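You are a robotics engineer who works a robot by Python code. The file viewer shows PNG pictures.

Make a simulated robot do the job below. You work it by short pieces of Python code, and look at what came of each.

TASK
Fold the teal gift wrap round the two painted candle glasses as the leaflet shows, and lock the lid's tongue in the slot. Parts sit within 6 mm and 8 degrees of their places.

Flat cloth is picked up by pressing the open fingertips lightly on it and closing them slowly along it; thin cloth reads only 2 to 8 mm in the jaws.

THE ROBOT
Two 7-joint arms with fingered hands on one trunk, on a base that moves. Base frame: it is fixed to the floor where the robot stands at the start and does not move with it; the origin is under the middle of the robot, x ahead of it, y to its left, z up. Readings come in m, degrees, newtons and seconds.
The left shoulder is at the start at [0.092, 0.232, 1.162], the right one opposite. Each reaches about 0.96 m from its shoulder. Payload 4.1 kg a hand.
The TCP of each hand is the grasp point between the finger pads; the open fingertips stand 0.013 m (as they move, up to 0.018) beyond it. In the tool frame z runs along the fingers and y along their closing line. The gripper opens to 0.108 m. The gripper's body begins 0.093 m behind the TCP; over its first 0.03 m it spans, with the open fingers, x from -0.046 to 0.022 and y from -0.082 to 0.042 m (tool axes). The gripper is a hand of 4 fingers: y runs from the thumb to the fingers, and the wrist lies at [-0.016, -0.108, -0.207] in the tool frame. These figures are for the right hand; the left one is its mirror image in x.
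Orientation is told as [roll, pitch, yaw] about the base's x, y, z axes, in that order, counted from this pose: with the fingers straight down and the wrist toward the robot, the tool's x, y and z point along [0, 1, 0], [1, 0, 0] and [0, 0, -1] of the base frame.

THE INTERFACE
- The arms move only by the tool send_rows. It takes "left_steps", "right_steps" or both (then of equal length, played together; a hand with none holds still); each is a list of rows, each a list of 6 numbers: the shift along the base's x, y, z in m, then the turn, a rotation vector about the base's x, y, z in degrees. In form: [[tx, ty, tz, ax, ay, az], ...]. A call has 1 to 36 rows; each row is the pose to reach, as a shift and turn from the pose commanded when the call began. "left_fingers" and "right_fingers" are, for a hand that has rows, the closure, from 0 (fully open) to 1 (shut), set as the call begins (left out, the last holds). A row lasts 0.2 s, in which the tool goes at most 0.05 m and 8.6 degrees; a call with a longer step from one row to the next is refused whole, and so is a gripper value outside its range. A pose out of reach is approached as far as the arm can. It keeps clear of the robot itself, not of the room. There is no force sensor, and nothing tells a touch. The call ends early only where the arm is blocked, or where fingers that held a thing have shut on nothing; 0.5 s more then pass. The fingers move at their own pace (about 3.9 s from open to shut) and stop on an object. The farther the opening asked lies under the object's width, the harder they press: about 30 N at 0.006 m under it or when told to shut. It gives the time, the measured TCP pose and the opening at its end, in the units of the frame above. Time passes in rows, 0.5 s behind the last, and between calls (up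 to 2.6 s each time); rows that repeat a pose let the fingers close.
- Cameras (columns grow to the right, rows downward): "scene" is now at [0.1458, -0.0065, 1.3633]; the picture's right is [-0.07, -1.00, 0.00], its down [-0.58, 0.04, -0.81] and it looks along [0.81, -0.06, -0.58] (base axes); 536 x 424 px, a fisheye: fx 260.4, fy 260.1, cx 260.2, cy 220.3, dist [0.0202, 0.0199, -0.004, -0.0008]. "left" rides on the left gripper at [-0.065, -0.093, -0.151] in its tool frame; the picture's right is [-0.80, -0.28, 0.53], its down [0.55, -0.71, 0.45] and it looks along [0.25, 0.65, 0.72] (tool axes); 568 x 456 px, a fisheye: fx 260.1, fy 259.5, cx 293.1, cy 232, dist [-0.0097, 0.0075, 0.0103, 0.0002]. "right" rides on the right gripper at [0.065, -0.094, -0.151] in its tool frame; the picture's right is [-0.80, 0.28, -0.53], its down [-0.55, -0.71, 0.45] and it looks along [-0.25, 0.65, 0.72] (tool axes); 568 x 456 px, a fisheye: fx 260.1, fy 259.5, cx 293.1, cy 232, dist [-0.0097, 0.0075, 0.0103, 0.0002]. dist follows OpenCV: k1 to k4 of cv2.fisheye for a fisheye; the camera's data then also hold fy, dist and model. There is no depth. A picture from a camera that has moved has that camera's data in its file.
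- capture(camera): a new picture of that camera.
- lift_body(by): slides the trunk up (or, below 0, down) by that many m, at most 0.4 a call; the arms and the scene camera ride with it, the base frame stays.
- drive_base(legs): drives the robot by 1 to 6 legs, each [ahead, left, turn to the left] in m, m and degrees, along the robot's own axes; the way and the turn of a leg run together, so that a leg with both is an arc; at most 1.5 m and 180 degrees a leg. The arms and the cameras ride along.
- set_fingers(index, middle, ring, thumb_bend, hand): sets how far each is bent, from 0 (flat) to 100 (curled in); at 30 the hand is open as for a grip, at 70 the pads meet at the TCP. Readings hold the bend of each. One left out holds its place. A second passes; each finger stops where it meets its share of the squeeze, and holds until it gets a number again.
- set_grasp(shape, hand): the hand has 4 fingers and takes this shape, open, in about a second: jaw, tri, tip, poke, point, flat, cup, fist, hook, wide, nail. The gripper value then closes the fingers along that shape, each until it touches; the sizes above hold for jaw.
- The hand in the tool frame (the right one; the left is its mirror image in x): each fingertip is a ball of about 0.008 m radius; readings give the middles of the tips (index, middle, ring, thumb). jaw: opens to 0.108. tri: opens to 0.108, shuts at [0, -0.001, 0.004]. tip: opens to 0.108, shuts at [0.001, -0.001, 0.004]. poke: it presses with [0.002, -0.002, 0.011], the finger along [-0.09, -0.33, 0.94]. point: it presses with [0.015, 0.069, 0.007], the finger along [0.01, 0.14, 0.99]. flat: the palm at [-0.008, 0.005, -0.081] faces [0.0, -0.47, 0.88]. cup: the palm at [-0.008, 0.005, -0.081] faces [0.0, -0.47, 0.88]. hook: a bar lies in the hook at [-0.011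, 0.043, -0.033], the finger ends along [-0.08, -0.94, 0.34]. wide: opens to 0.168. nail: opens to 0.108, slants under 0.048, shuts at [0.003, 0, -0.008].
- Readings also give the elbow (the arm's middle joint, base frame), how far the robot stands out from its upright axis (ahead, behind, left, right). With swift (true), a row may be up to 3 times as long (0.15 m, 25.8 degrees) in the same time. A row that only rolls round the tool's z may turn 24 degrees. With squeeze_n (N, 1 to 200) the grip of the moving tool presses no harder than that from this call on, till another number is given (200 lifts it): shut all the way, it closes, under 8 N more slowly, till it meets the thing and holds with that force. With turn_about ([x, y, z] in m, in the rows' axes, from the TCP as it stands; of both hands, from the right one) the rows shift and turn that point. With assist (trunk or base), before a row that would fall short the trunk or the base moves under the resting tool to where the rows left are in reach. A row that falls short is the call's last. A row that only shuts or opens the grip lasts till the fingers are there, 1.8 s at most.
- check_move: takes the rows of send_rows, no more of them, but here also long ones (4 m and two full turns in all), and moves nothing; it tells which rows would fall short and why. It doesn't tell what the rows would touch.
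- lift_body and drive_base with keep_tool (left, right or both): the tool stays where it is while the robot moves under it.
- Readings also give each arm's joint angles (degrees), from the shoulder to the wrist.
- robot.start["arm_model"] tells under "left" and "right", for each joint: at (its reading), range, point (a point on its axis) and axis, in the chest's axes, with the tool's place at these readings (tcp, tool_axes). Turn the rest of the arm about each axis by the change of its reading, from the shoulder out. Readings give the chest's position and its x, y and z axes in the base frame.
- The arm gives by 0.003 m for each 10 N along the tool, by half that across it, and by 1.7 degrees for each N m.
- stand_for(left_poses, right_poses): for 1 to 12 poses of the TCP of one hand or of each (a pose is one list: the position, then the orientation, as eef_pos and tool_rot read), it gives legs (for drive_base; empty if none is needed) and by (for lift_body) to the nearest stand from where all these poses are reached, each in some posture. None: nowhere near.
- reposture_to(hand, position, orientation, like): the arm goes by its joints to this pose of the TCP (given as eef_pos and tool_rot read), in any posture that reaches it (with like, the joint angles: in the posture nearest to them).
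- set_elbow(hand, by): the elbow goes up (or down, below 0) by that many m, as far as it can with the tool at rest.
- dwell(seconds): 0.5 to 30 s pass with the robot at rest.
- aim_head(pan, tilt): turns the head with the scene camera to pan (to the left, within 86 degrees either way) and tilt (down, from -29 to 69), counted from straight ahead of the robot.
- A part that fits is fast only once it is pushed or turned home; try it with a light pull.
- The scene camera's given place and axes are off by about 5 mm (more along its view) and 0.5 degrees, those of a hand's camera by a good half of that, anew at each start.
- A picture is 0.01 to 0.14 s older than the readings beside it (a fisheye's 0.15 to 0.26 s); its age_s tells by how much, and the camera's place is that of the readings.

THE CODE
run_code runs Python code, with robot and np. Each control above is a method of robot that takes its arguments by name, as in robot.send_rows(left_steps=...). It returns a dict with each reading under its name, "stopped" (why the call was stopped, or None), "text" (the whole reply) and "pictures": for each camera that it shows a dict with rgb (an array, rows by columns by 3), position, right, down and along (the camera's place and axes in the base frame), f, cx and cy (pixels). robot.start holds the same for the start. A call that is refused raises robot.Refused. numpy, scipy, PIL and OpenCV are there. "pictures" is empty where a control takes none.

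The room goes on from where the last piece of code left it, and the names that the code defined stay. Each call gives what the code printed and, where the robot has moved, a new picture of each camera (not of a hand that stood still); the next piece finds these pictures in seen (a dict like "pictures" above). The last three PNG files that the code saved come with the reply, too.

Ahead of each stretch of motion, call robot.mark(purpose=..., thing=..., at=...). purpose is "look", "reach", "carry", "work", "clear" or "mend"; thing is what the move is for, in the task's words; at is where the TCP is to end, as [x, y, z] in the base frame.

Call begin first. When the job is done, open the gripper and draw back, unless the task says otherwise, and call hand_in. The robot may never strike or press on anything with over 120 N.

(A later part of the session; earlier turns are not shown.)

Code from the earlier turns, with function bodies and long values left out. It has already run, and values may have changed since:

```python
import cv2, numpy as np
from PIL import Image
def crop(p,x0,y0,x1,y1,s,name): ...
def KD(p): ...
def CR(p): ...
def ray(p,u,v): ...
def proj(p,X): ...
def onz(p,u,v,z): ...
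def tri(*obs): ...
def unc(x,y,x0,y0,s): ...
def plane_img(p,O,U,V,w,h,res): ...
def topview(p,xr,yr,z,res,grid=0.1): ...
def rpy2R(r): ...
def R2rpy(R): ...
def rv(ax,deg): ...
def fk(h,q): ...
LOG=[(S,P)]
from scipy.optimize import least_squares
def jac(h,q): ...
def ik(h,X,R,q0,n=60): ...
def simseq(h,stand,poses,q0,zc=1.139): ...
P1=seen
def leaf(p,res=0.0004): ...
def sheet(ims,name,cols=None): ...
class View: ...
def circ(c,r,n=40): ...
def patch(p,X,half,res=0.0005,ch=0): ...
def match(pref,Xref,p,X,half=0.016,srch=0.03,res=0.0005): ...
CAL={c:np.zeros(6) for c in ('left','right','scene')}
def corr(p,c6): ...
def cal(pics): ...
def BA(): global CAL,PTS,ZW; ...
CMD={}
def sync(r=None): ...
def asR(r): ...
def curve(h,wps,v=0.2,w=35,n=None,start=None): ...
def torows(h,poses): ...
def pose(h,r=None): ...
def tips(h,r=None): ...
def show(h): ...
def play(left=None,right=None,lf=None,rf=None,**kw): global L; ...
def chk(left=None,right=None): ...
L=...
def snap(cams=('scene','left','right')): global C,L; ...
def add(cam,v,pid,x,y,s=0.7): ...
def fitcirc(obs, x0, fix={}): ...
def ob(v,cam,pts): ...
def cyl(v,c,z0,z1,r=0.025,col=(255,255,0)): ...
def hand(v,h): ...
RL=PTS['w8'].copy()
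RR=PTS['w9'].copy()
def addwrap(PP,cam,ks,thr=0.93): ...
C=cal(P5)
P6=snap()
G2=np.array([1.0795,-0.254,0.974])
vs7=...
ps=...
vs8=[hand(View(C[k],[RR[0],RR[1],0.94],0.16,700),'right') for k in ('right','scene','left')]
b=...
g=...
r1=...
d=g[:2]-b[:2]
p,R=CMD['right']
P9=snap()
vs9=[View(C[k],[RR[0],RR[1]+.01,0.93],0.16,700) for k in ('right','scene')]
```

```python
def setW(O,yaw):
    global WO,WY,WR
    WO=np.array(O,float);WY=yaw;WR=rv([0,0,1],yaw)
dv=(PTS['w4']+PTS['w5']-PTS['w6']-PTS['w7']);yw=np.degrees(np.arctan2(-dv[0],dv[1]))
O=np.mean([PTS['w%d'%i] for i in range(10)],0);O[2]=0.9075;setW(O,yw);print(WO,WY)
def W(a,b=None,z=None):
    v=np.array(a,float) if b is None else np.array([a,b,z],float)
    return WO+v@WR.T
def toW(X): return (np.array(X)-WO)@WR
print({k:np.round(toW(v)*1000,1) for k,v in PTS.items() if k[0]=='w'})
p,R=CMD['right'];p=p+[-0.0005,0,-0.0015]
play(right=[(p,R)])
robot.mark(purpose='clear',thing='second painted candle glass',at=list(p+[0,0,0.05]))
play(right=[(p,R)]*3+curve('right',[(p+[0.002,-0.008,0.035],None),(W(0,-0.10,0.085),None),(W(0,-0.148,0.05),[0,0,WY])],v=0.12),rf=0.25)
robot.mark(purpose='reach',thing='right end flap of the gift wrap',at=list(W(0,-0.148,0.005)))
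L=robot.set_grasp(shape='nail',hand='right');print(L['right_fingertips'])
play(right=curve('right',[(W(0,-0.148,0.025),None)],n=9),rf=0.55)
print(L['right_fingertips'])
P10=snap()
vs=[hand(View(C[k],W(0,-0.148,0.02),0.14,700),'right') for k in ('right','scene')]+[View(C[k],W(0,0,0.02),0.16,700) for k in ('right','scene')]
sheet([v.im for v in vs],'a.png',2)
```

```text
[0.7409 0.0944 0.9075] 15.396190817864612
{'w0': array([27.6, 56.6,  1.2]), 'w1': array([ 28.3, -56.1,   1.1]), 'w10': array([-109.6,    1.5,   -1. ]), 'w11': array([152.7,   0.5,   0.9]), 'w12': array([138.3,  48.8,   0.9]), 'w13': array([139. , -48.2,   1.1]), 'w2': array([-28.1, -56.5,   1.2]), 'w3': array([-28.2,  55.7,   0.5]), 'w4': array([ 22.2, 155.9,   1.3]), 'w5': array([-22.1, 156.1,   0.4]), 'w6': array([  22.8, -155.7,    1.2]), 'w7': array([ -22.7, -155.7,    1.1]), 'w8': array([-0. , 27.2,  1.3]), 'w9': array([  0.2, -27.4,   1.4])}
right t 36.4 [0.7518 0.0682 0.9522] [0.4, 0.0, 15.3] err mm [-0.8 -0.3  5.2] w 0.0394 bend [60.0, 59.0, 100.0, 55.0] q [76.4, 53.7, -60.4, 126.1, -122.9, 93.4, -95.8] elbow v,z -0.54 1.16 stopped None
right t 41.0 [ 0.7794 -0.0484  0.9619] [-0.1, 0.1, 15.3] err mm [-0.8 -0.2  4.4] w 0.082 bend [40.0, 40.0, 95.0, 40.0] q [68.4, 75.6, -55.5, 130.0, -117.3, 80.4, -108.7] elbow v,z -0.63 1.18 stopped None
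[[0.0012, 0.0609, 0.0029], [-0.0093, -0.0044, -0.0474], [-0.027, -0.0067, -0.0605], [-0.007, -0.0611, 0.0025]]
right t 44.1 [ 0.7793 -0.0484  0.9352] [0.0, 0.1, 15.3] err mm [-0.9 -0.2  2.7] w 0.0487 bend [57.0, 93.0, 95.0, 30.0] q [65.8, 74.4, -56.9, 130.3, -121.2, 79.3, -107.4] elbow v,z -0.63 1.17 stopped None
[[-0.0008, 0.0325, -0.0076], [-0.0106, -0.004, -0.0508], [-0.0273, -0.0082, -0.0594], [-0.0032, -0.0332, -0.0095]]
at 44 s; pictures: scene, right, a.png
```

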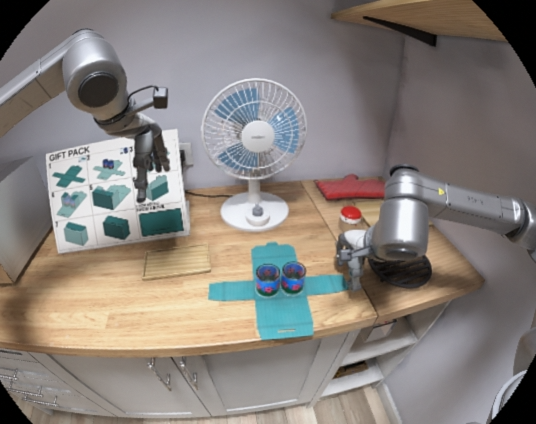

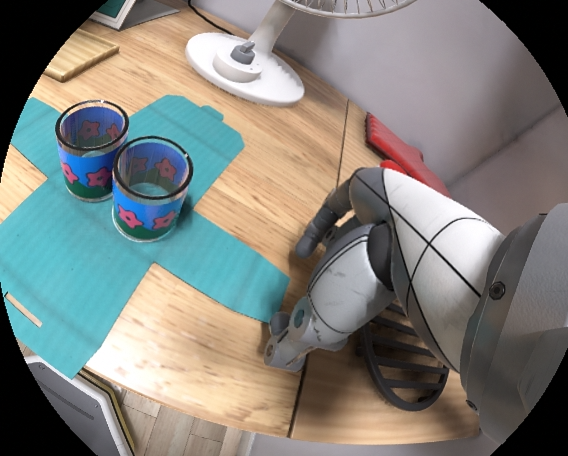

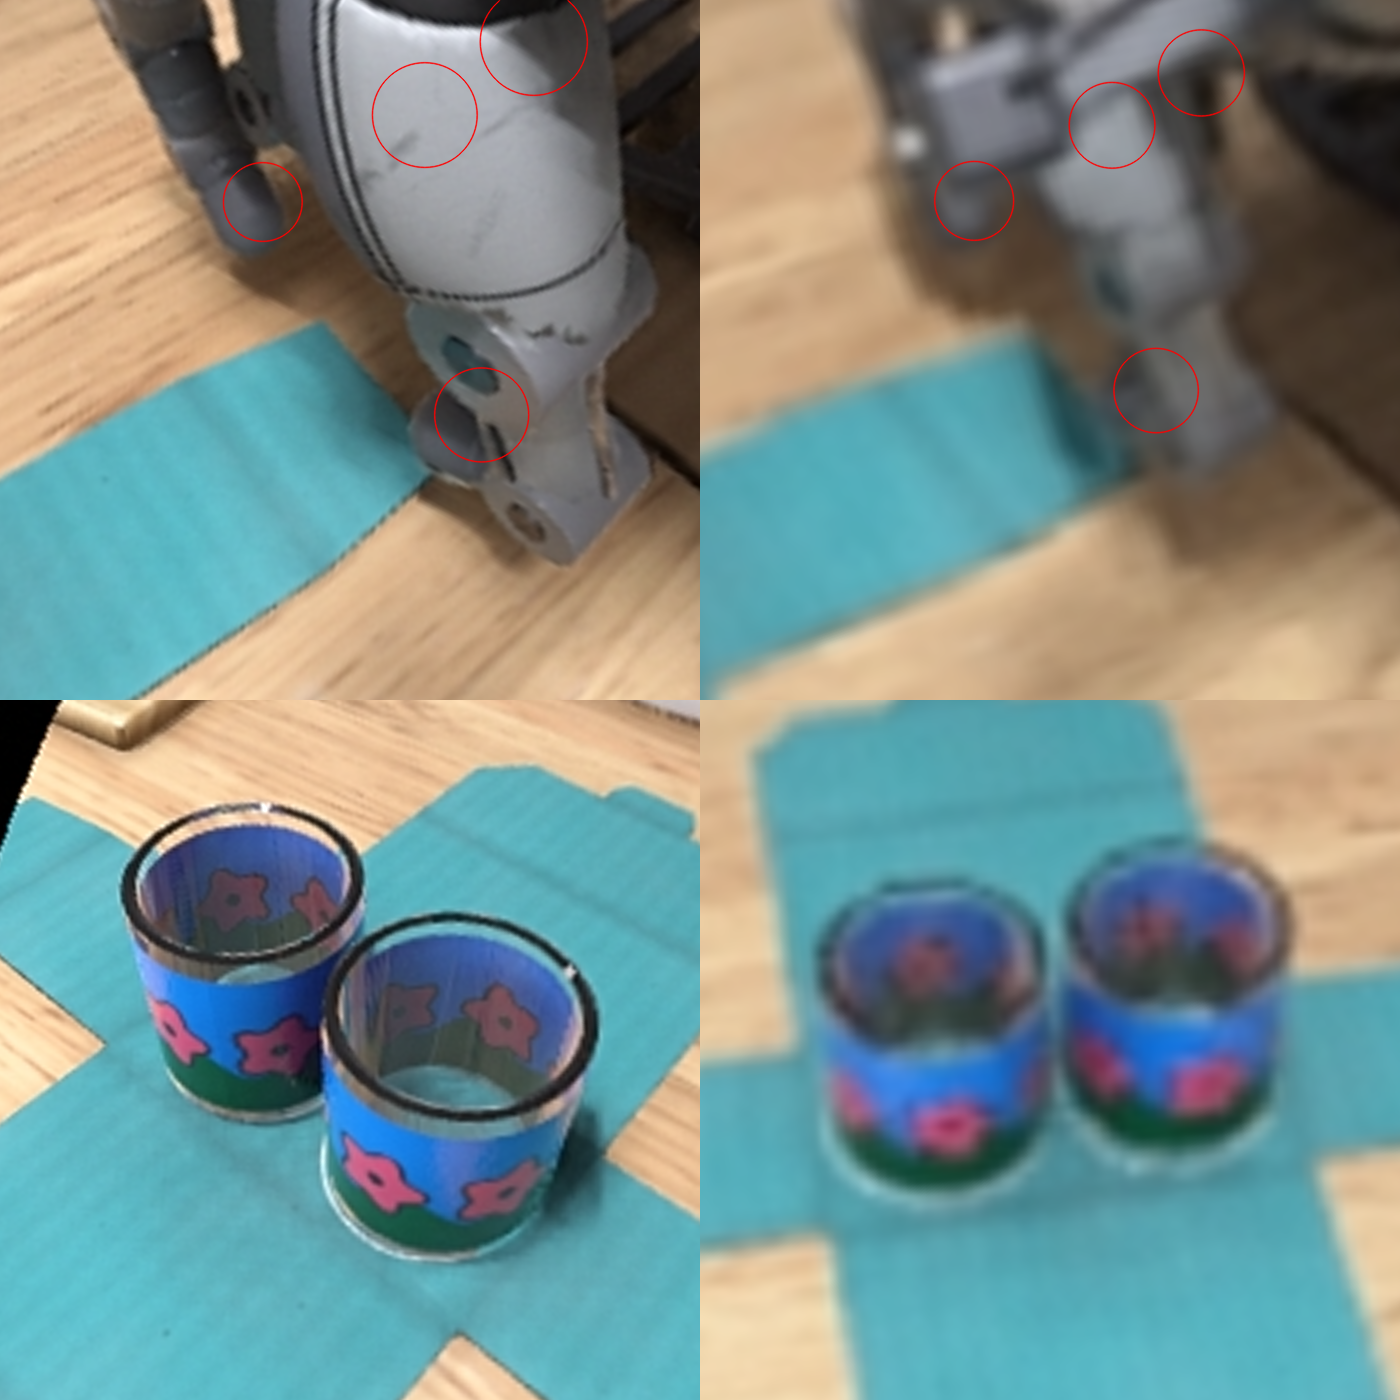

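```python
addwrap(P10,'right',[1,2,6,11,13],0.9);addwrap(P9,'right',[3,4,5,11,12],0.93);addwrap(P6,'right',[0,3,4,5,12],0.93)
BA();C=cal(P10)
print({k:np.round(toW(v)*1000,1) for k,v in PTS.items() if k[0]=='w'})
print(toW(tips('right'))*1000)
for r,pp in LOG[1:]:
    p,R=pose('right',r);print(r['time_s'],(pp['right']['position']-p)@R*1000,pp['right']['along']@R)
```

```text
right 1 [-0.8  0.7  0. ] 0.96
right 2 [-2.1  0.2  0. ] 0.99
right 11 [-0.   1.7  0. ] 1.0
right 13 [-0.3  0.9  0. ] 1.0
right 3 [-0.4 -0.6  0. ] 1.0
right 4 [0.2 0.5 0. ] 1.0
right 5 [-0.6  0.3  0. ] 1.0
right 11 [ 1.6 -0.5  0. ] 1.0
right 12 [ 1.1 -0.   0. ] 1.0
right 0 [-0.2  0.8  0. ] 0.99
right 3 [-0.7  0.5  0. ] 0.99
right 4 [-0.2  1.3  0. ] 1.0
right 5 [-1.  1.  0.] 1.0
right 12 [0.7 1.2 0. ] 1.0
rms 0.5868496815615177 zw 0.9089692041920155 0.0016425224443507784
left [-0.8929  0.6889 -0.4247] [-0.039   0.1947 -0.0451] [1.4192 1.4323 1.3849]
right [ 1.6798 -2.3674  1.3416] [ 0.0444 -0.2783  0.2476] [1.4067 1.4225 1.4112]
scene [-2.7417  7.8897  3.4735] [-0.047   0.0476  0.1449] [1.8642 2.2262 1.5063]
{'w0': array([26.7, 56.6,  1.8]), 'w1': array([ 27.3, -55.9,   1.6]), 'w10': array([-110.3,    1.7,   -0.5]), 'w11': array([151.4,   0.5,   1.5]), 'w12': array([137.2,  48.9,   1.3]), 'w13': array([137.9, -48.1,   1.5]), 'w2': array([-29.2, -56.2,   1.6]), 'w3': array([-29.1,  55.7,   1. ]), 'w4': array([ 21.3, 155.8,   1.8]), 'w5': array([-23. , 156.2,   1.2]), 'w6': array([  21.7, -155.3,    1.6]), 'w7': array([ -23.7, -155.3,    1.5]), 'w8': array([-0.9, 27.3,  1.8]), 'w9': array([ -0.7, -27.2,   1.8])}
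[[  31.6367 -148.7696   35.2433]
 [  -4.8042 -158.5084   78.5069]
 [  -9.0172 -175.2013   87.1142]
 [ -34.0638 -151.0593   37.2579]]
2.4 [  63.9269  -92.7342 -150.4384] [-0.2481  0.6487  0.7195]
6.6 [  64.7782  -92.0857 -149.6412] [-0.2473  0.648   0.7204]
8.5 [  64.4104  -92.5529 -151.5126] [-0.25    0.6498  0.7177]
10.4 [  64.4977  -92.9443 -148.7128] [-0.2502  0.649   0.7184]
15.2 [  64.1582  -92.4962 -148.3882] [-0.2487  0.6488  0.7191]
16.7 [  65.6825  -93.8325 -150.0856] [-0.2506  0.6481  0.7191]
24.3 [  67.0231  -93.6792 -150.7   ] [-0.2488  0.6484  0.7195]
34.2 [  63.2735  -92.8213 -149.3001] [-0.2501  0.6492  0.7182]
35.7 [  64.3828  -92.0503 -149.9542] [-0.2508  0.6485  0.7186]
44.1 [  66.3972  -94.7911 -149.5348] [-0.25    0.6504  0.7172]
at 44 s; pictures: none, as the robot has not moved
```

```python
setW(W(-0.0009,0.0001,0.0005),WY)
p,R=CMD['right'];CMD['right']=(p+[-0.0008,-0.0002,0.0028],R)
def st(h):
    print(h,'TCP w',np.round(toW(pose(h)[0])*1000,1),'tips w',np.round(toW(tips(h))*1000,1).tolist(),'tool',L[h+'_fingertips'])
play(right=curve('right',[(W(0,-0.1455,0.01),None),(W(0,-0.1455,-0.002),None)],v=0.04),rf=0.51)
st('right')
P11=snap()
vs=[hand(View(C[k],W(0,-0.148,0.01),0.12,700),'right') for k in ('right','scene')]
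sheet([v.im for v in vs],'a.png',2)
```

```text
right t 45.5 [ 0.7784 -0.0448  0.9119] [0.0, -0.3, 15.4] err mm [-0.2  1.2  5.9] w 0.0517 bend [55.0, 93.0, 95.0, 32.0] q [63.6, 72.9, -58.2, 130.5, -125.2, 78.5, -105.9] elbow v,z -0.63 1.16 stopped None
right TCP w [   0.1 -144.3    3.9] tips w [[33.4, -144.4, 10.8], [-4.2, -154.9, 54.7], [-8.4, -171.6, 63.3], [-33.2, -145.3, 10.3]] tool [[-0.0001, 0.0333, -0.0067], [-0.0106, -0.004, -0.0508], [-0.0273, -0.0082, -0.0594], [-0.001, -0.0333, -0.0066]]
at 45 s; pictures: scene, right, a.png
```

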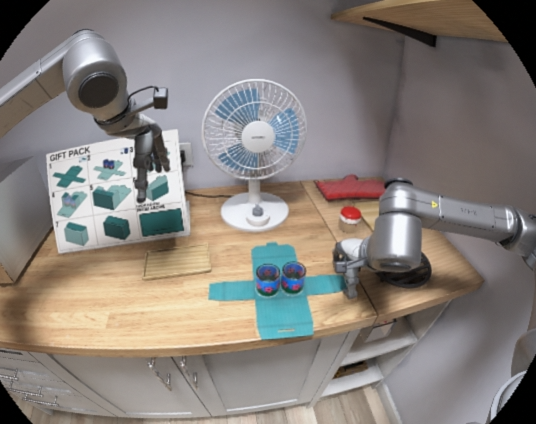

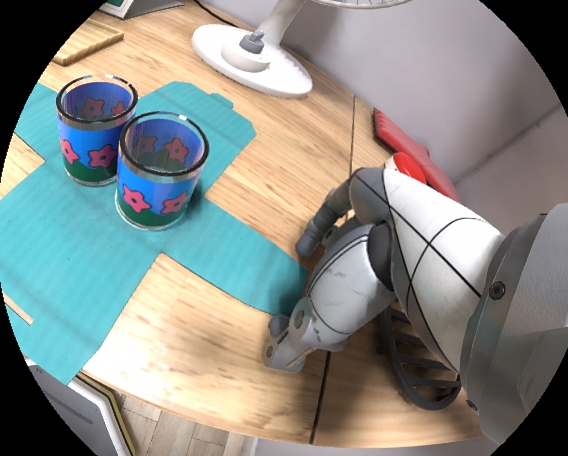

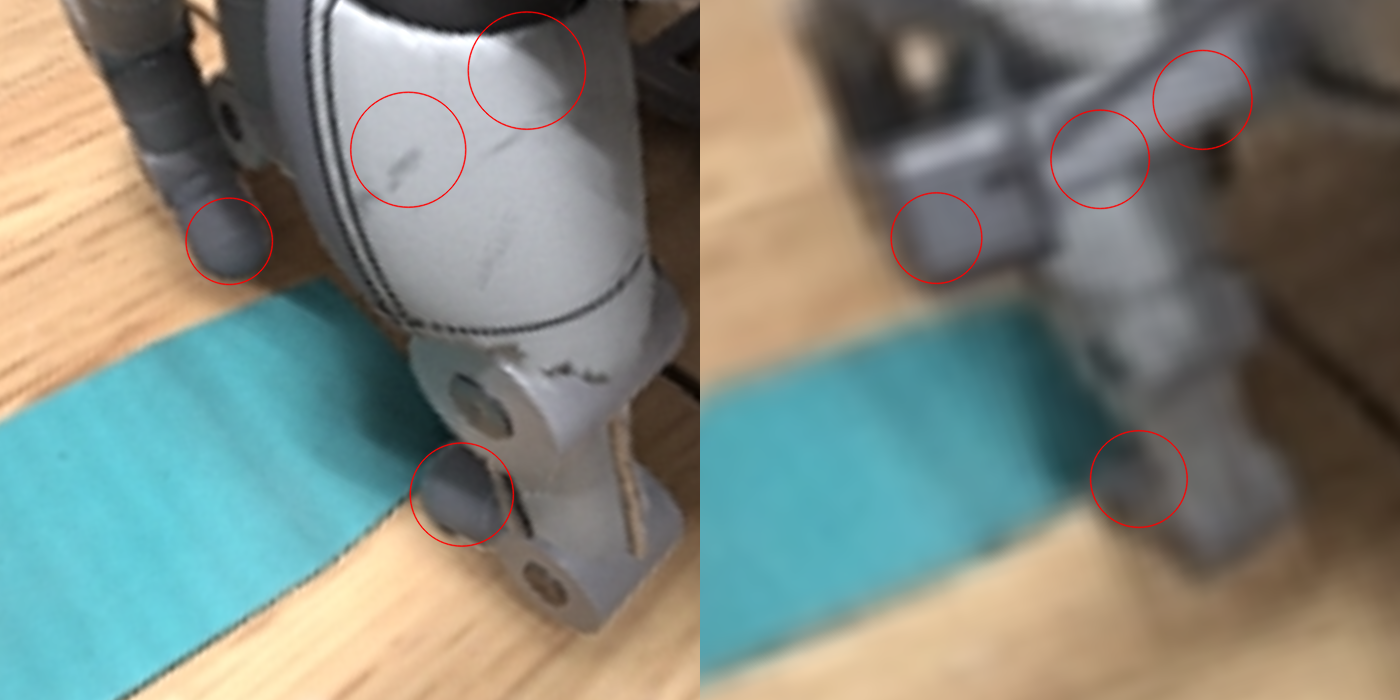

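```python
robot.mark(purpose='work',thing='right end flap of the gift wrap',at=list(W(0,-0.1455,0.0)))
play(right=[(W(0,-0.1455,0.0),CMD['right'][1])]*7,rf=0.8,squeeze_n=5)
st('right')
P12=snap()
vs=[View(C[k],W(0,-0.148,0.01),0.12,700) for k in ('right','scene')]
sheet([v.im for v in vs],'a.png',2)
```

```text
right t 47.2 [ 0.7787 -0.0445  0.9103] [0.0, -0.4, 15.2] err mm [0.1 1.5 2.3] w 0.0399 bend [63.0, 99.0, 100.0, 30.0] q [63.6, 72.7, -58.3, 130.5, -125.4, 78.7, -105.7] elbow v,z -0.63 1.16 stopped None
right TCP w [   0.5 -144.1    2.3] tips w [[27.5, -143.2, 11.4], [-3.3, -154.3, 62.5], [-6.0, -171.3, 70.2], [-27.7, -145.1, 10.4]] tool [[0.001, 0.0271, -0.0089], [-0.0102, -0.0033, -0.0602], [-0.0272, -0.0059, -0.0679], [-0.0011, -0.0281, -0.0083]]
at 47 s; pictures: scene, right, a.png
```

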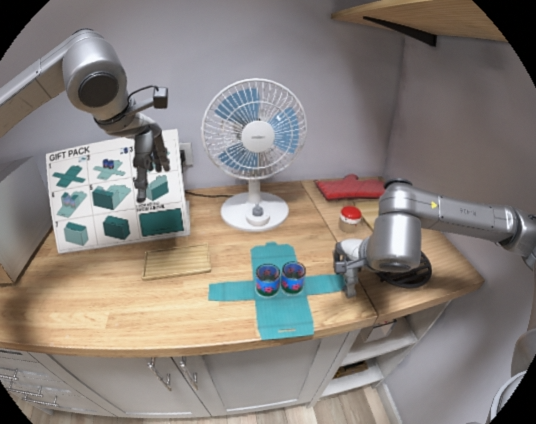

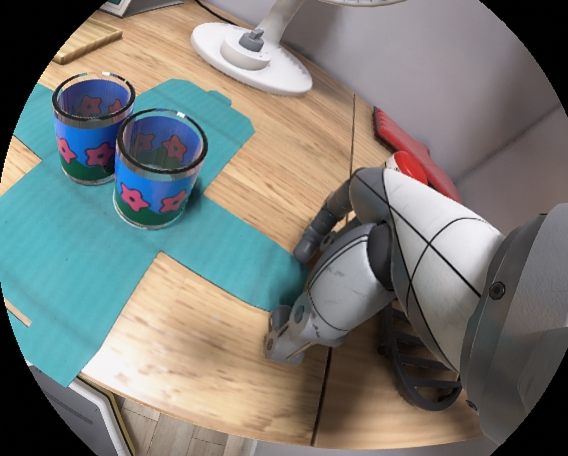

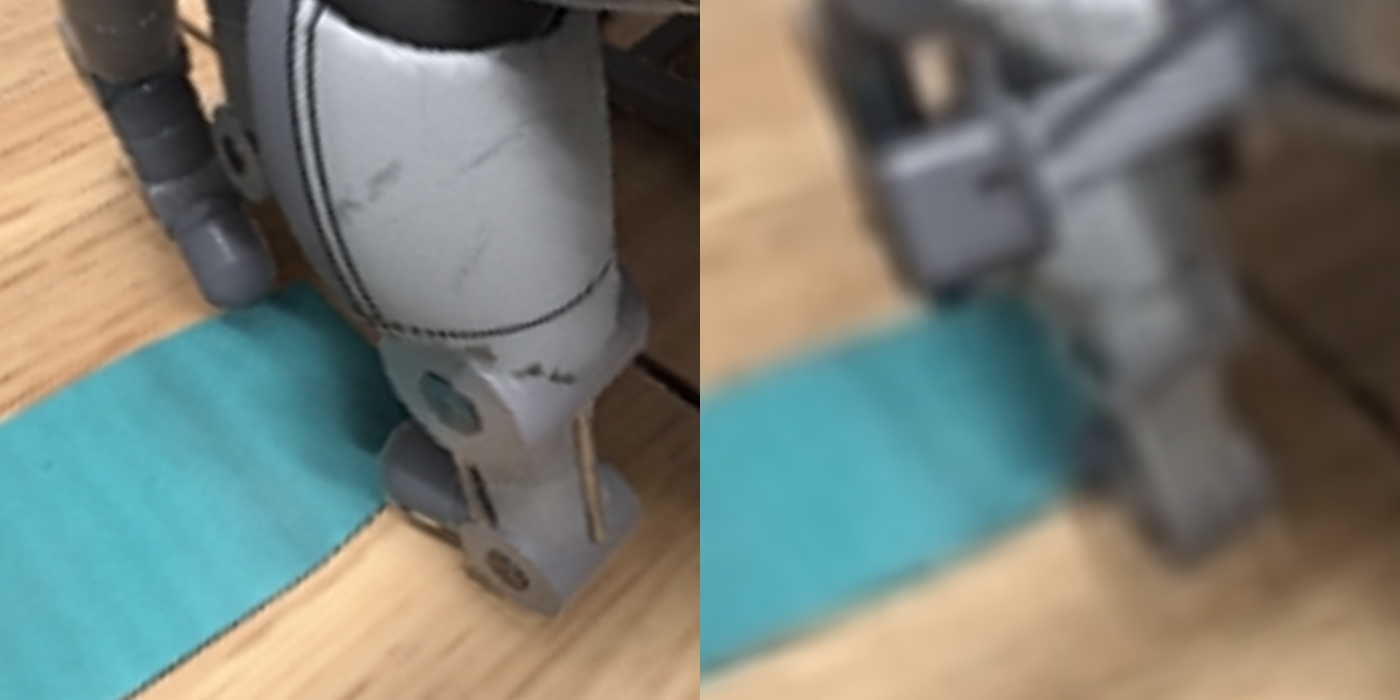

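```python
def arcR(th,r=0.0885): return W(0,-0.0565-r*np.cos(np.radians(th)),0.002+r*np.sin(np.radians(th)))
robot.mark(purpose='work',thing='right end wall of the gift wrap',at=list(arcR(90)))
R=CMD['right'][1]
play(right=[(arcR(t),R) for t in (0,3,7,12,17,22,25)])
st('right')
P13=snap()
vs=[View(C[k],W(0,-0.1,0.02),0.2,700) for k in ('right','scene')]
sheet([v.im for v in vs],'a.png',2)
```

```text
right t 48.9 [ 0.7765 -0.0364  0.9468] [-0.2, 0.1, 15.4] err mm [ 0.2  1.1 -0.6] w 0.0385 bend [63.0, 97.0, 99.0, 29.0] q [67.8, 72.6, -56.2, 130.1, -119.9, 81.9, -106.7] elbow v,z -0.62 1.17 stopped None
right TCP w [   0.5 -135.7   38.8] tips w [[27.4, -134.7, 45.4], [-4.3, -145.8, 96.6], [-5.8, -162.5, 105.5], [-28.3, -136.4, 47.8]] tool [[0.001, 0.0269, -0.0067], [-0.0103, -0.0049, -0.0578], [-0.027, -0.0064, -0.0666], [-0.0007, -0.0288, -0.0089]]
at 49 s; pictures: scene, right, a.png
```

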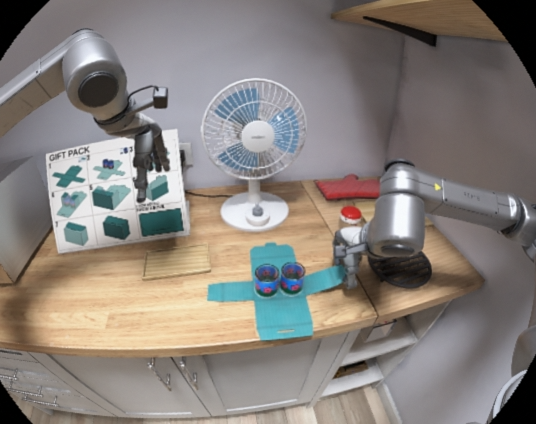

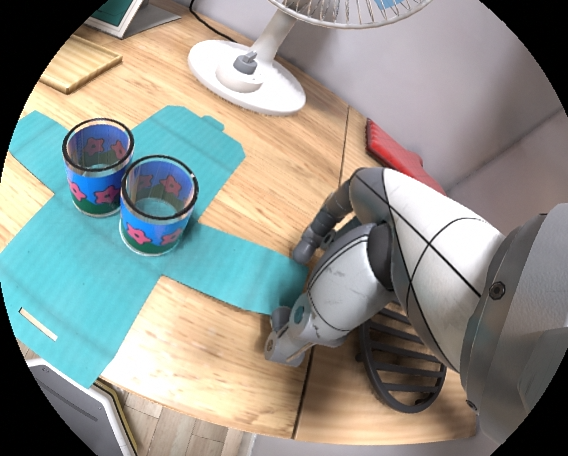

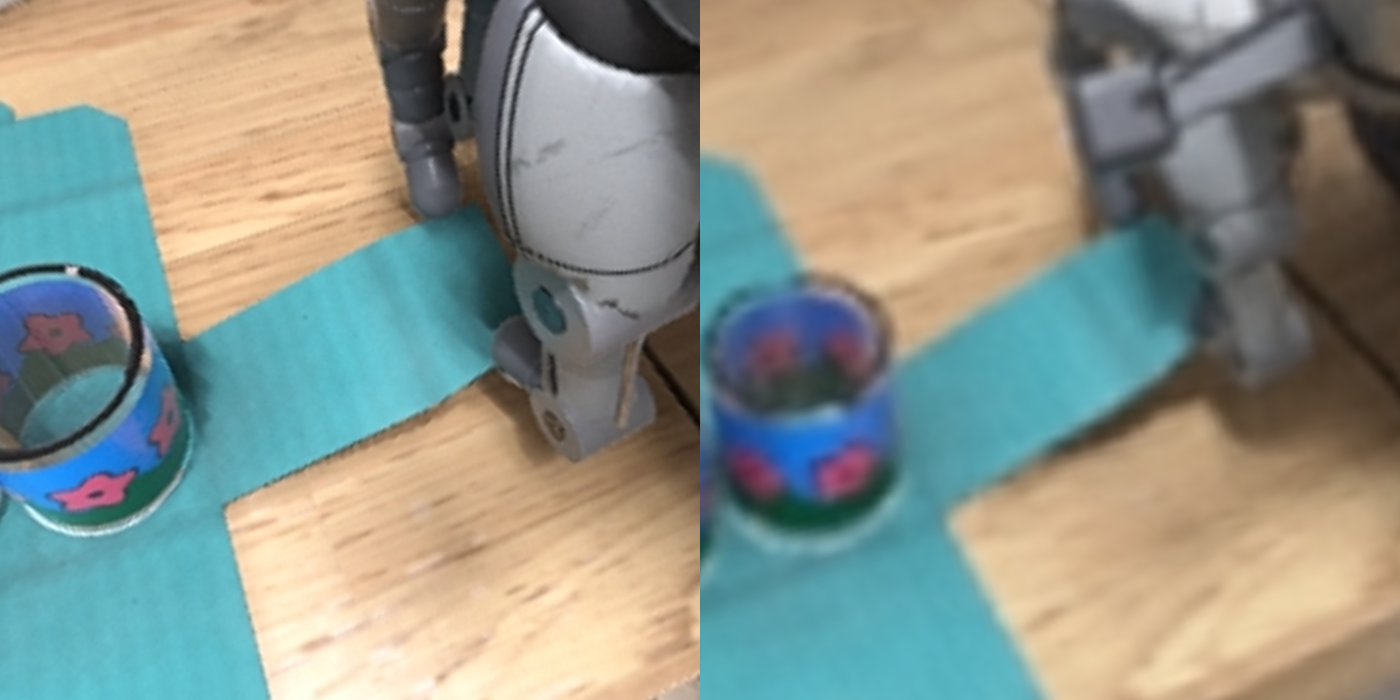

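```python
HA,HB=0.0282,0.0565
DIM=dict(hs=0.0675,ls=0.0315,hf=0.0700,lf=0.0283,hb=0.0708,ll=0.0462,lt=0.0128)
def panels(s):
    # s: dict x,y,yaw,R1,R2,L1,L2,F1,F2,B1,B2,B3 -> polygons in base frame
    Rw=rv([0,0,1],s['yaw']);O=np.array([s['x'],s['y'],s.get('z',ZT)]);out={}
    Z=np.array([0,0,1.])
    def chain(nm,o,dirn,angs,lens,shapes):
        o=np.array(o,float);dirn=np.array(dirn,float);t=np.cross(Z,dirn);a=0
        for k,(an,ln,sh) in enumerate(zip(angs,lens,shapes)):
            a+=np.radians(an);d=dirn*np.cos(a)+Z*np.sin(a)
            pts=[o+d*u+t*w for u,w in sh]+[o+d*u-t*w for u,w in sh[::-1]]
            out[nm+str(k+1)]=O+np.array(pts)@Rw.T
            if nm=='F' and k==1: out['slot']=O+np.array([o+d*u+t*w for u,w in[(.0097,.0163),(.0137,.0163),(.0137,-.0163),(.0097,-.0163)]])@Rw.T
            o=o+d*ln
    D=DIM
    out['base']=O+np.array([[HA,HB,0],[HA,-HB,0],[-HA,-HB,0],[-HA,HB,0]])@Rw.T
    for nm,sg in(('R',-1),('L',1)):
        chain(nm,[0,sg*HB,0],[0,sg,0],[s[nm+'1'],s[nm+'2']],[D['hs'],D['ls']],[[(0,.0275),(D['hs'],.0275)],[(0,.0268),(D['ls'],.0225)]])
    chain('F',[-HA,0,0],[-1,0,0],[s['F1'],s['F2']],[D['hf'],D['lf']],[[(0,.056),(D['hf'],.056)],[(0,.0555),(D['lf'],.0495)]])
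    chain('B',[HA,0,0],[1,0,0],[s['B1'],s['B2'],s['B3']],[D['hb'],D['ll'],D['lt']],[[(0,.056),(D['hb'],.056)],[(0,.0558),(.032,.0558),(D['ll'],.043)],[(0,.0155),(.009,.0145),(D['lt'],.0095)]])
    return out
ZT=0.909
WS=dict(x=WO[0],y=WO[1],yaw=WY,R1=0,R2=0,L1=0,L2=0,F1=0,F2=0,B1=0,B2=0,B3=0)
def ov(v,s=None,only=None,col=(255,255,0)):
    for k,pp in panels(s or WS).items():
        if only is None or k[0] in only:v.line(pp,col,True)
    return v
v=ov(View(corr(P1['right'],CAL['right']),W(0.015,0,0),0.36,1000,up=WR[:,0]));Image.fromarray(v.im).save('b.png')
vs=[ov(View(C[k],W(0,-0.03,0.02),0.34,800),dict(WS,R1=25)) for k in ('right','scene')]
sheet([v.im for v in vs],'a.png',2)
```

```text
at 49 s; pictures: b.png, a.png
```

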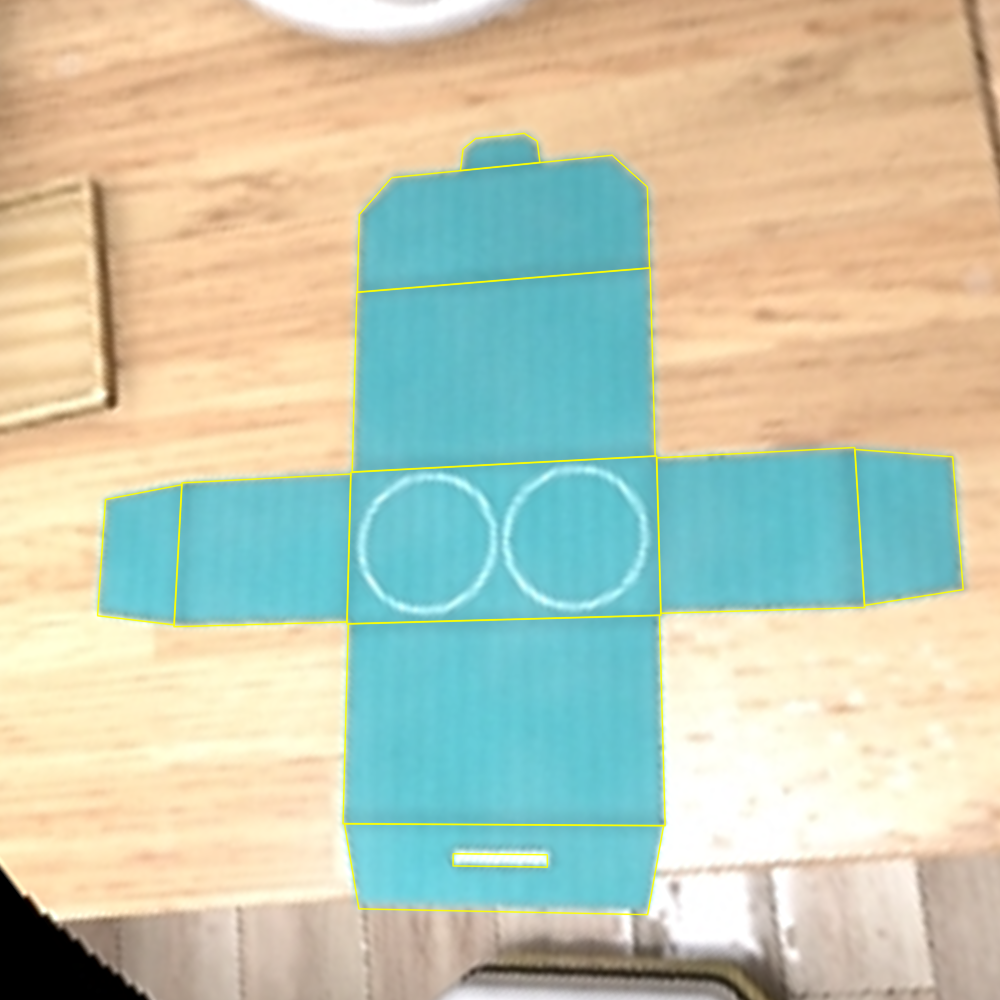

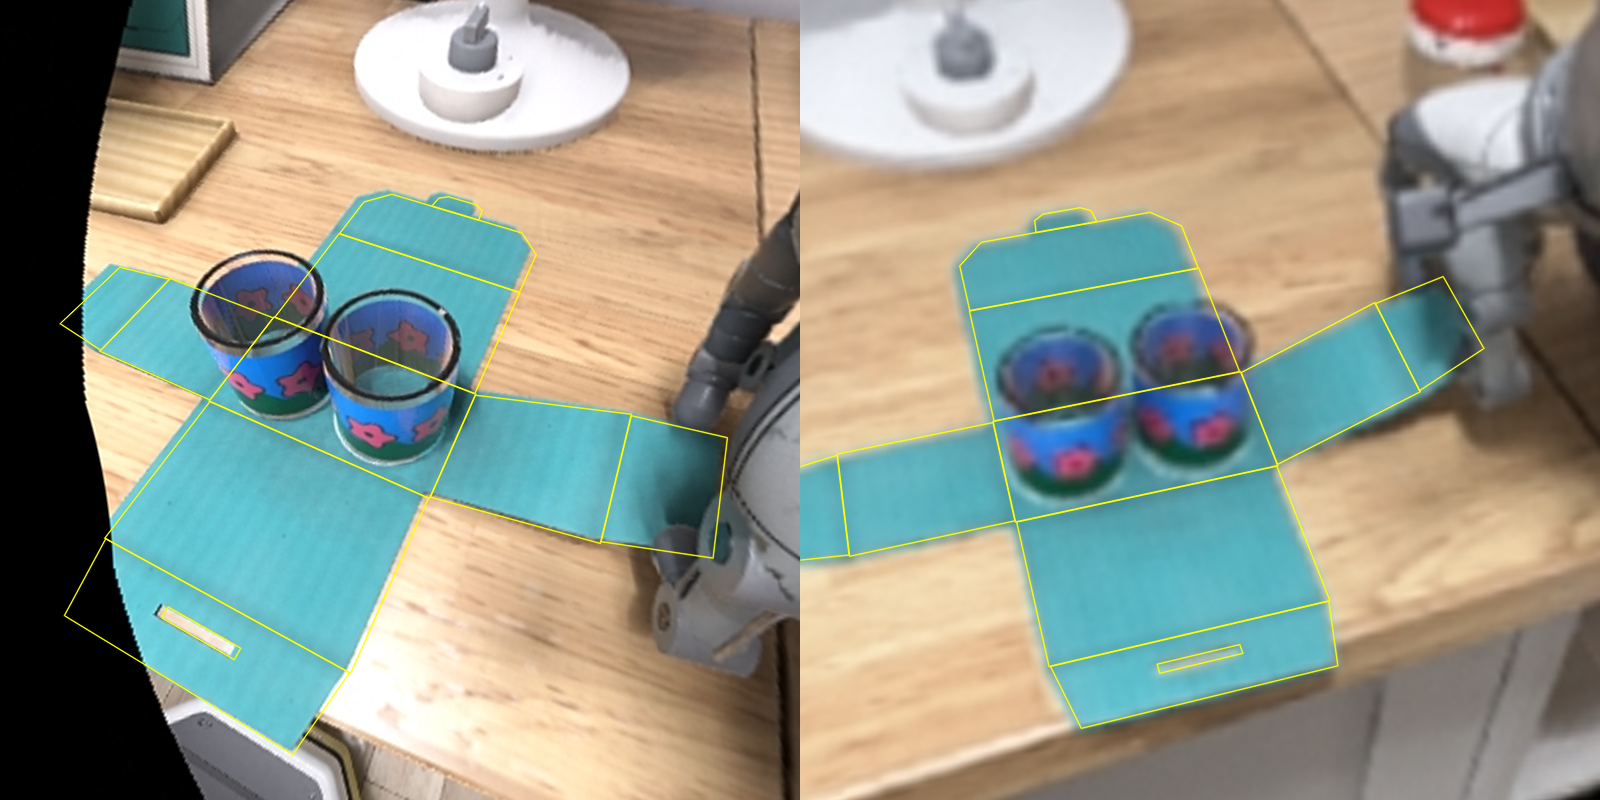

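```python
def WRot(roll=0,pitch=0,yaw=0): return WR@rpy2R([roll,pitch,yaw])
def arcR(th,r=0.0885): return W(0,-0.0555-r*np.cos(np.radians(th)),0.003+r*np.sin(np.radians(th)))
ths=[28,34,41,48,55,62,68,71]
ps=[(arcR(t),WRot(-(t-25)*0.55)) for t in ths]
if chk(right=ps): play(right=ps)
st('right')
P14=snap()
WS.update(x=W(0,.002,0)[0],y=W(0,.002,0)[1])
vs=[ov(View(C[k],W(0,-0.03,0.03),0.28,800),dict(WS,R1=71)) for k in ('right','scene')]
sheet([v.im for v in vs],'a.png',2)
```

```text
right t 51.6 [0.7617 0.0143 0.9928] [-25.5, 0.1, 15.5] err mm [-0.7  1.3 -1.9] w 0.0382 bend [64.0, 97.0, 99.0, 28.0] q [92.0, 51.4, -72.2, 123.8, -117.4, 108.8, -103.5] elbow v,z -0.50 1.24 stopped None
right TCP w [ -0.3 -82.9  84.8] tips w [[25.8, -78.5, 91.5], [-3.2, -66.5, 141.8], [-6.4, -78.4, 156.8], [-29.1, -79.7, 93.2]] tool [[0.001, 0.0261, -0.0079], [-0.0097, -0.003, -0.0585], [-0.0269, -0.0062, -0.0669], [-0.0007, -0.0288, -0.0089]]
at 52 s; pictures: scene, right, a.png
```

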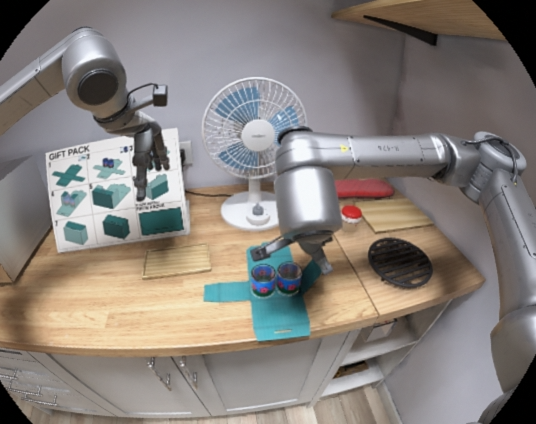

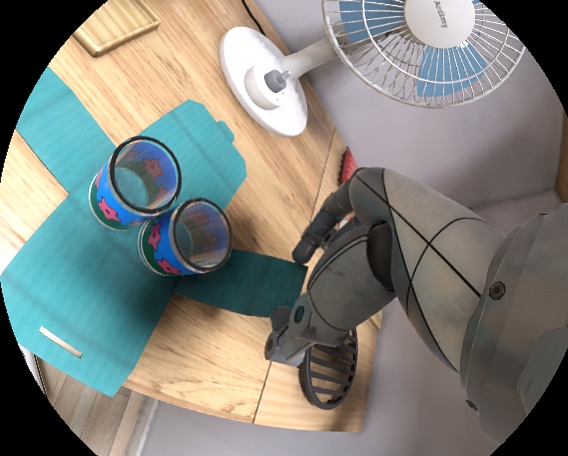

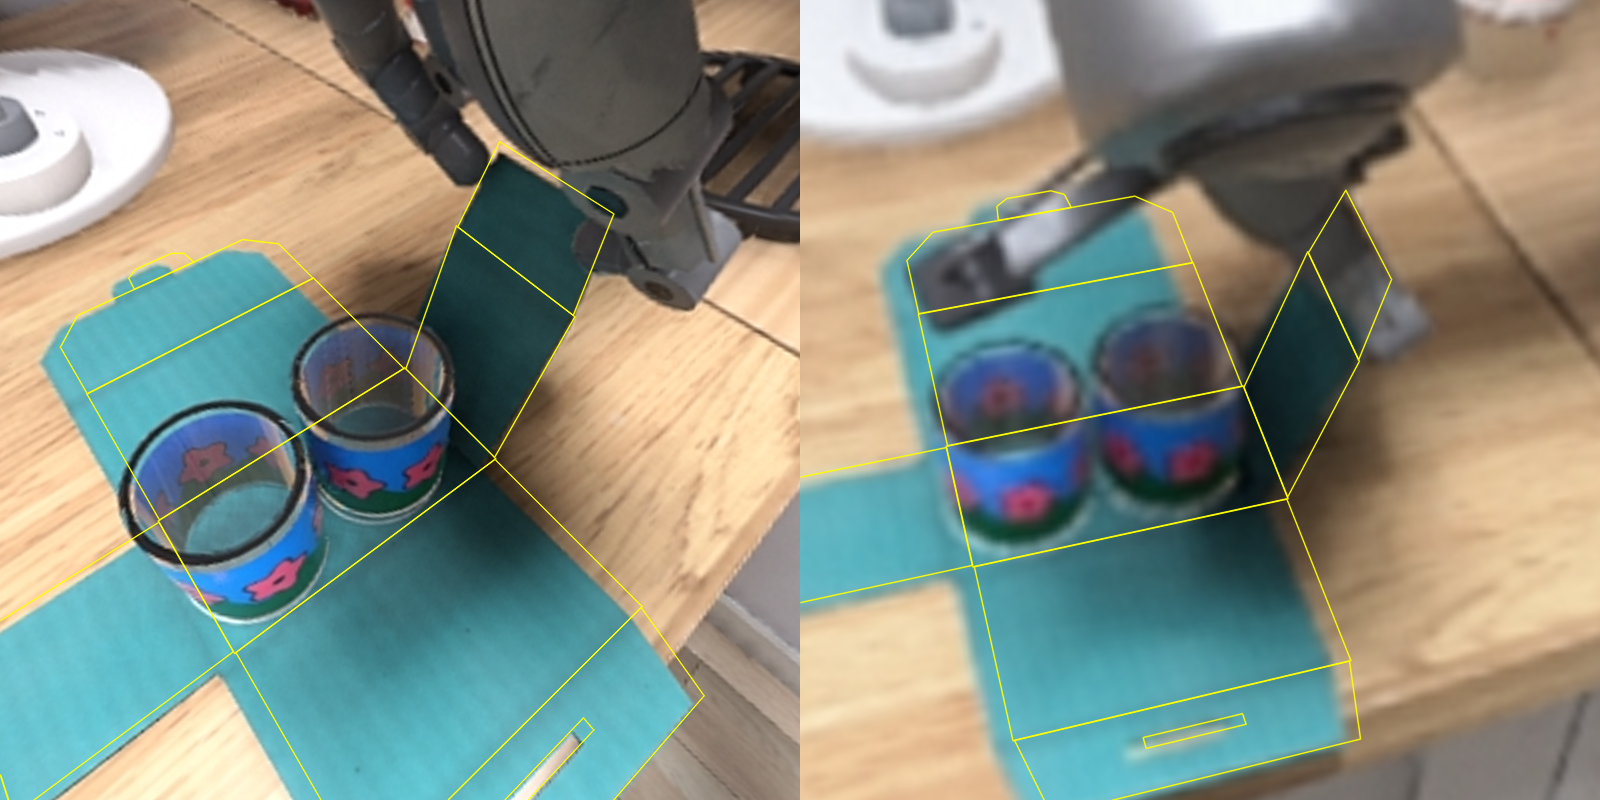

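```python
from scipy.ndimage import map_coordinates
def edgepts(s,step=0.004):
    pn=panels(s);A=[];T=[];N=[];K=[]
    flat=panels(dict(s,**{k:0 for k in s if k[0] in 'RLFB'}))
    for k,pp in pn.items():
        c=pp.mean(0)
        for i in range(len(pp)):
            a,b=pp[i],pp[(i+1)%len(pp)];ln=np.linalg.norm(flat[k][i]-flat[k][(i+1)%len(pp)]);n=int(round(ln,5)/step+0.013)
            if n<2:continue
            t=(b-a)/ln;o=(a+b)/2-c;o-=t*(o@t);o/=np.linalg.norm(o)
            if k=='slot':o=-o
            for u in (np.arange(n-1)+1)/n:A.append(a+(b-a)*u);T.append(t);N.append(o);K.append(k)
    return np.array(A),np.array(T),np.array(N),np.array(K)
def fitW(s,keys,cams=None,its=(7,5,3,2),pics=None,verbose=True):
    s=dict(s);pics=pics or C;cams=cams or list(pics)
    for rng in its:
        A,T,N,K=edgepts(s);M=[]
        for c in cams:
            p=pics[c];uv=proj(p,A);t=proj(p,A+T*1e-4)-uv;t/=np.linalg.norm(t,axis=1)[:,None];n=np.c_[-t[:,1],t[:,0]];n*=np.sign(((proj(p,A+N*1e-4)-uv)*n).sum(1))[:,None]
            ds=np.arange(-rng-2,rng+2.01,0.25);Q=uv[:,None]+n[:,None]*ds[None,:,None]
            I=np.stack([map_coordinates(p['rgb'][...,k].astype(float),[Q[...,1],Q[...,0]],order=1) for k in range(3)],-1)
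            teal=(I[...,0]<0.72*I[...,1])&(abs(I[...,2]-I[...,1])<0.25*I[...,1])&(I[...,1]>22);wood=(I[...,0]>=I[...,1]*1.0)&(I[...,0]>I[...,2]*1.15)&(I[...,0]>45)&(I[...,1]>0.6*I[...,0])|(I.min(-1)>235)
            ii=[];tg=[]
            for i in range(len(A)):
                ok=np.where(teal[i,:-16]&wood[i,16:])[0]
                if not len(ok):continue
                g=I[i,ok+16,0]-I[i,ok,0];j=ok[np.argmax(g)];seg=I[i,j:j+17,0];fr=np.clip((seg-seg[0])/max(seg[-1]-seg[0],1),0,1)
                ii.append(i);tg.append(uv[i]+n[i]*(ds[j]+4*(1-(fr[1:]+fr[:-1]).mean()/2)))
            if ii:M.append((p,np.array(ii),np.array(tg),n[ii]))
        sc=np.array([0.001 if k in 'xyz' else 1. for k in keys]);x0=np.array([s.get(k,ZT) for k in keys],float)/sc
        def f(x):
            A=edgepts(dict(s,**dict(zip(keys,x*sc))))[0]
            return np.concatenate([((proj(p,A[ii])-tg)*n).sum(1) for p,ii,tg,n in M]+[(x-x0)*0.03])
        r=least_squares(f,x0,loss='cauchy',f_scale=0.8,diff_step=None,max_nfev=15);s.update(dict(zip(keys,map(float,r.x*sc))))
    cnt={}
    for p,ii,tg,n in M:
        for k in K[ii]:cnt[str(k)]=cnt.get(str(k),0)+1
    if verbose:print({k:round(s[k],4 if k in 'xyz' else 1) for k in keys},'med res %.2f'%np.median(abs(r.fun)),cnt)
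    return s
WS=fitW(dict(WS,R1=68,x=W(-.002,.008,0)[0],y=W(-.002,.008,0)[1]),['x','y','yaw','R1','R2'])
for c in C:fitW(WS,['x','y','yaw','R1','R2'],[c],(2,))
setW([WS['x'],WS['y'],0.908],WS['yaw']);st('right')
vs=[ov(View(C[k],W(0,-0.03,0.03),0.28,800)) for k in ('right','scene')]
sheet([v.im for v in vs],'a.png',2)
```

```text
{'x': 0.736, 'y': 0.1036, 'yaw': 16.7, 'R1': 63.2, 'R2': 4.3} med res 0.37 {'base': 1, 'R1': 59, 'R2': 16, 'L1': 83, 'L2': 50, 'F1': 84, 'F2': 65, 'B1': 71, 'B2': 86, 'B3': 11, 'slot': 14}
{'x': 0.7342, 'y': 0.1036, 'yaw': 16.6, 'R1': 65.6, 'R2': 13.2} med res 0.21 {'base': 1, 'R1': 27, 'R2': 1, 'L1': 30, 'L2': 22, 'F1': 32, 'F2': 35, 'B1': 21, 'B2': 20, 'B3': 1}
{'x': 0.7356, 'y': 0.1048, 'yaw': 16.7, 'R1': 57.4, 'R2': 5.3} med res 0.18 {'R1': 10, 'R2': 1, 'L1': 23, 'L2': 22, 'F1': 20, 'F2': 9, 'slot': 1, 'B1': 33, 'B2': 33, 'B3': 5}
{'x': 0.7362, 'y': 0.1032, 'yaw': 16.6, 'R1': 63.9, 'R2': 4.2} med res 0.29 {'R1': 22, 'R2': 14, 'L1': 30, 'L2': 6, 'F1': 32, 'F2': 21, 'slot': 13, 'B1': 17, 'B2': 33, 'B3': 5}
right TCP w [ -1.1 -93.   84.8] tips w [[25.1, -89.2, 91.5], [-3.7, -76.5, 141.8], [-7.1, -88.3, 156.8], [-29.8, -89.1, 93.2]] tool [[0.001, 0.0261, -0.0079], [-0.0097, -0.003, -0.0585], [-0.0269, -0.0062, -0.0669], [-0.0007, -0.0288, -0.0089]]
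at 52 s; pictures: a.png
```

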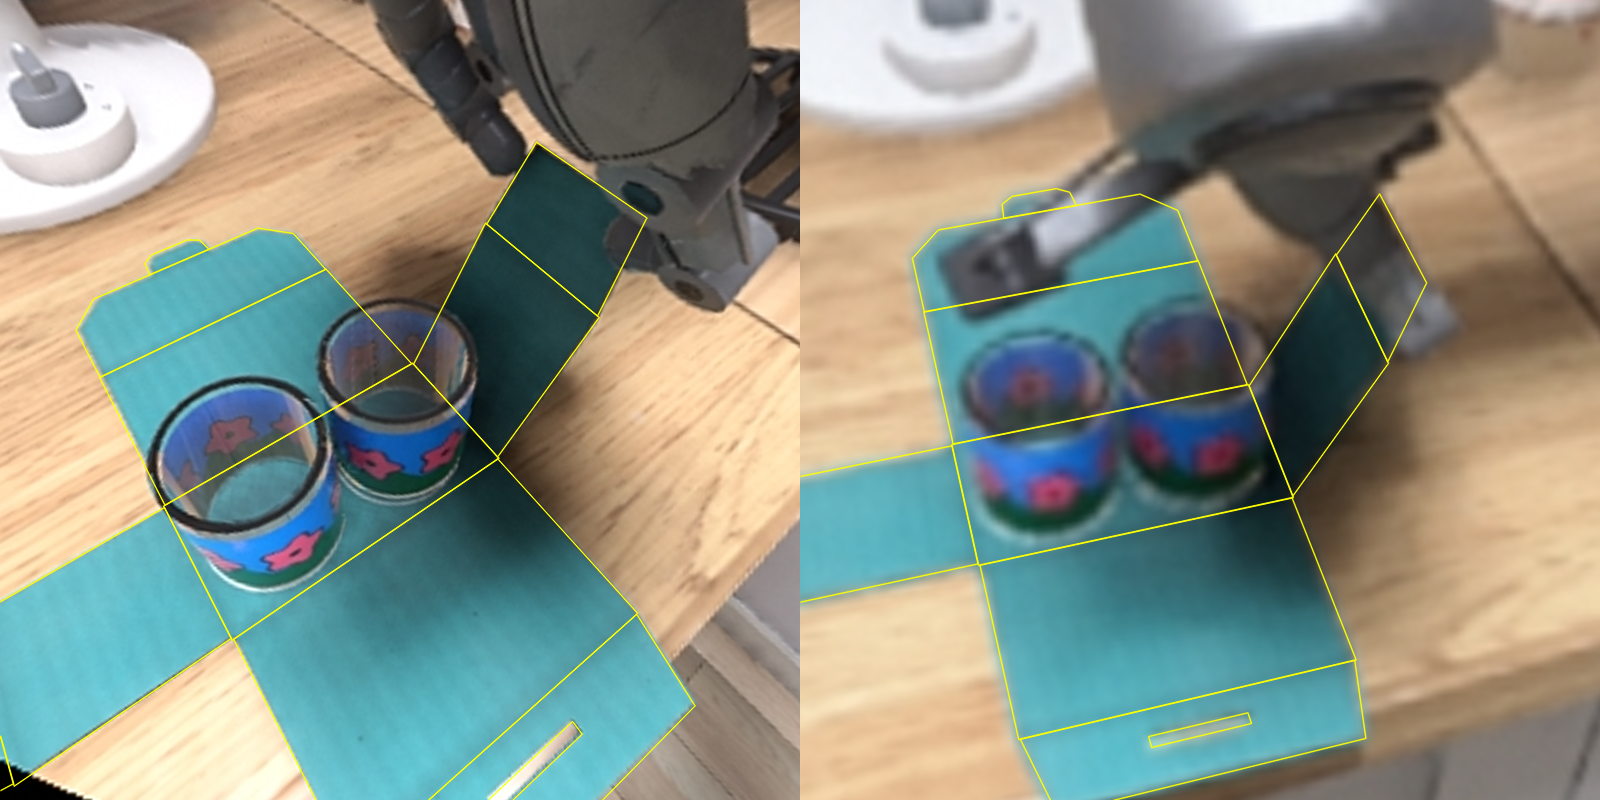

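```python
p,R=CMD['right'];r_=0.0901;t0=np.radians(65.5)
ps=[(p+WR@[0.001*min(1,(t-65)/15),r_*(np.cos(t0)-np.cos(np.radians(t))),r_*(np.sin(np.radians(t))-np.sin(t0))],R) for t in (69,75,81,87,92,96)]
if chk(right=ps): play(right=ps)
P15=snap();WS=fitW(dict(WS,R1=92),['x','y','yaw','R1','R2']);st('right')
v0=[ov(View(C[k],W(0,-0.03,0.04),0.22,700),only='R') for k in ('right','scene')]
play(right=[CMD['right']]*4,rf=0.38)
P16=snap();st('right')
vs=[View(C[k],W(0,-0.03,0.04),0.22,700) for k in ('right','scene')]
sheet([v.im for v in v0+vs],'a.png',2)
```

```text
right t 53.3 [0.7475 0.0569 1.0013] [-25.5, 0.1, 15.5] err mm [-2.3 -1.2 -1. ] w 0.0387 bend [63.0, 97.0, 99.0, 29.0] q [103.2, 45.2, -82.1, 119.2, -110.9, 103.3, -96.8] elbow v,z -0.45 1.29 stopped None
{'x': 0.7367, 'y': 0.1038, 'yaw': 16.7, 'R1': 91.3, 'R2': 2.1} med res 0.43 {'base': 5, 'R1': 36, 'L1': 89, 'L2': 64, 'F1': 86, 'F2': 75, 'B1': 78, 'B2': 83, 'B3': 13, 'R2': 12, 'slot': 14}
right TCP w [ -2.4 -48.1  93.3] tips w [[23.8, -44.3, 100.0], [-5.0, -31.6, 150.3], [-8.4, -43.4, 165.3], [-30.0, -44.0, 102.0]] tool [[0.001, 0.0261, -0.0079], [-0.0097, -0.003, -0.0585], [-0.0269, -0.0062, -0.0669], [-0.0006, -0.0277, -0.0093]]
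right t 55.4 [0.7474 0.0566 1.0008] [-25.5, 0.1, 15.5] err mm [-2.4 -1.5 -1.5] w 0.067 bend [46.0, 93.0, 95.0, 43.0] q [103.1, 45.2, -82.1, 119.3, -111.0, 103.2, -96.8] elbow v,z -0.45 1.29 stopped None
right TCP w [ -2.6 -48.3  92.8] tips w [[38.4, -50.0, 91.0], [-5.6, -35.1, 143.5], [-10.4, -46.8, 158.3], [-44.0, -51.3, 95.7]] tool [[0.0001, 0.0411, 0.0019], [-0.0099, -0.0033, -0.0514], [-0.027, -0.0079, -0.0597], [-0.0047, -0.0413, -0.0009]]
at 55 s; pictures: scene, right, a.png
```

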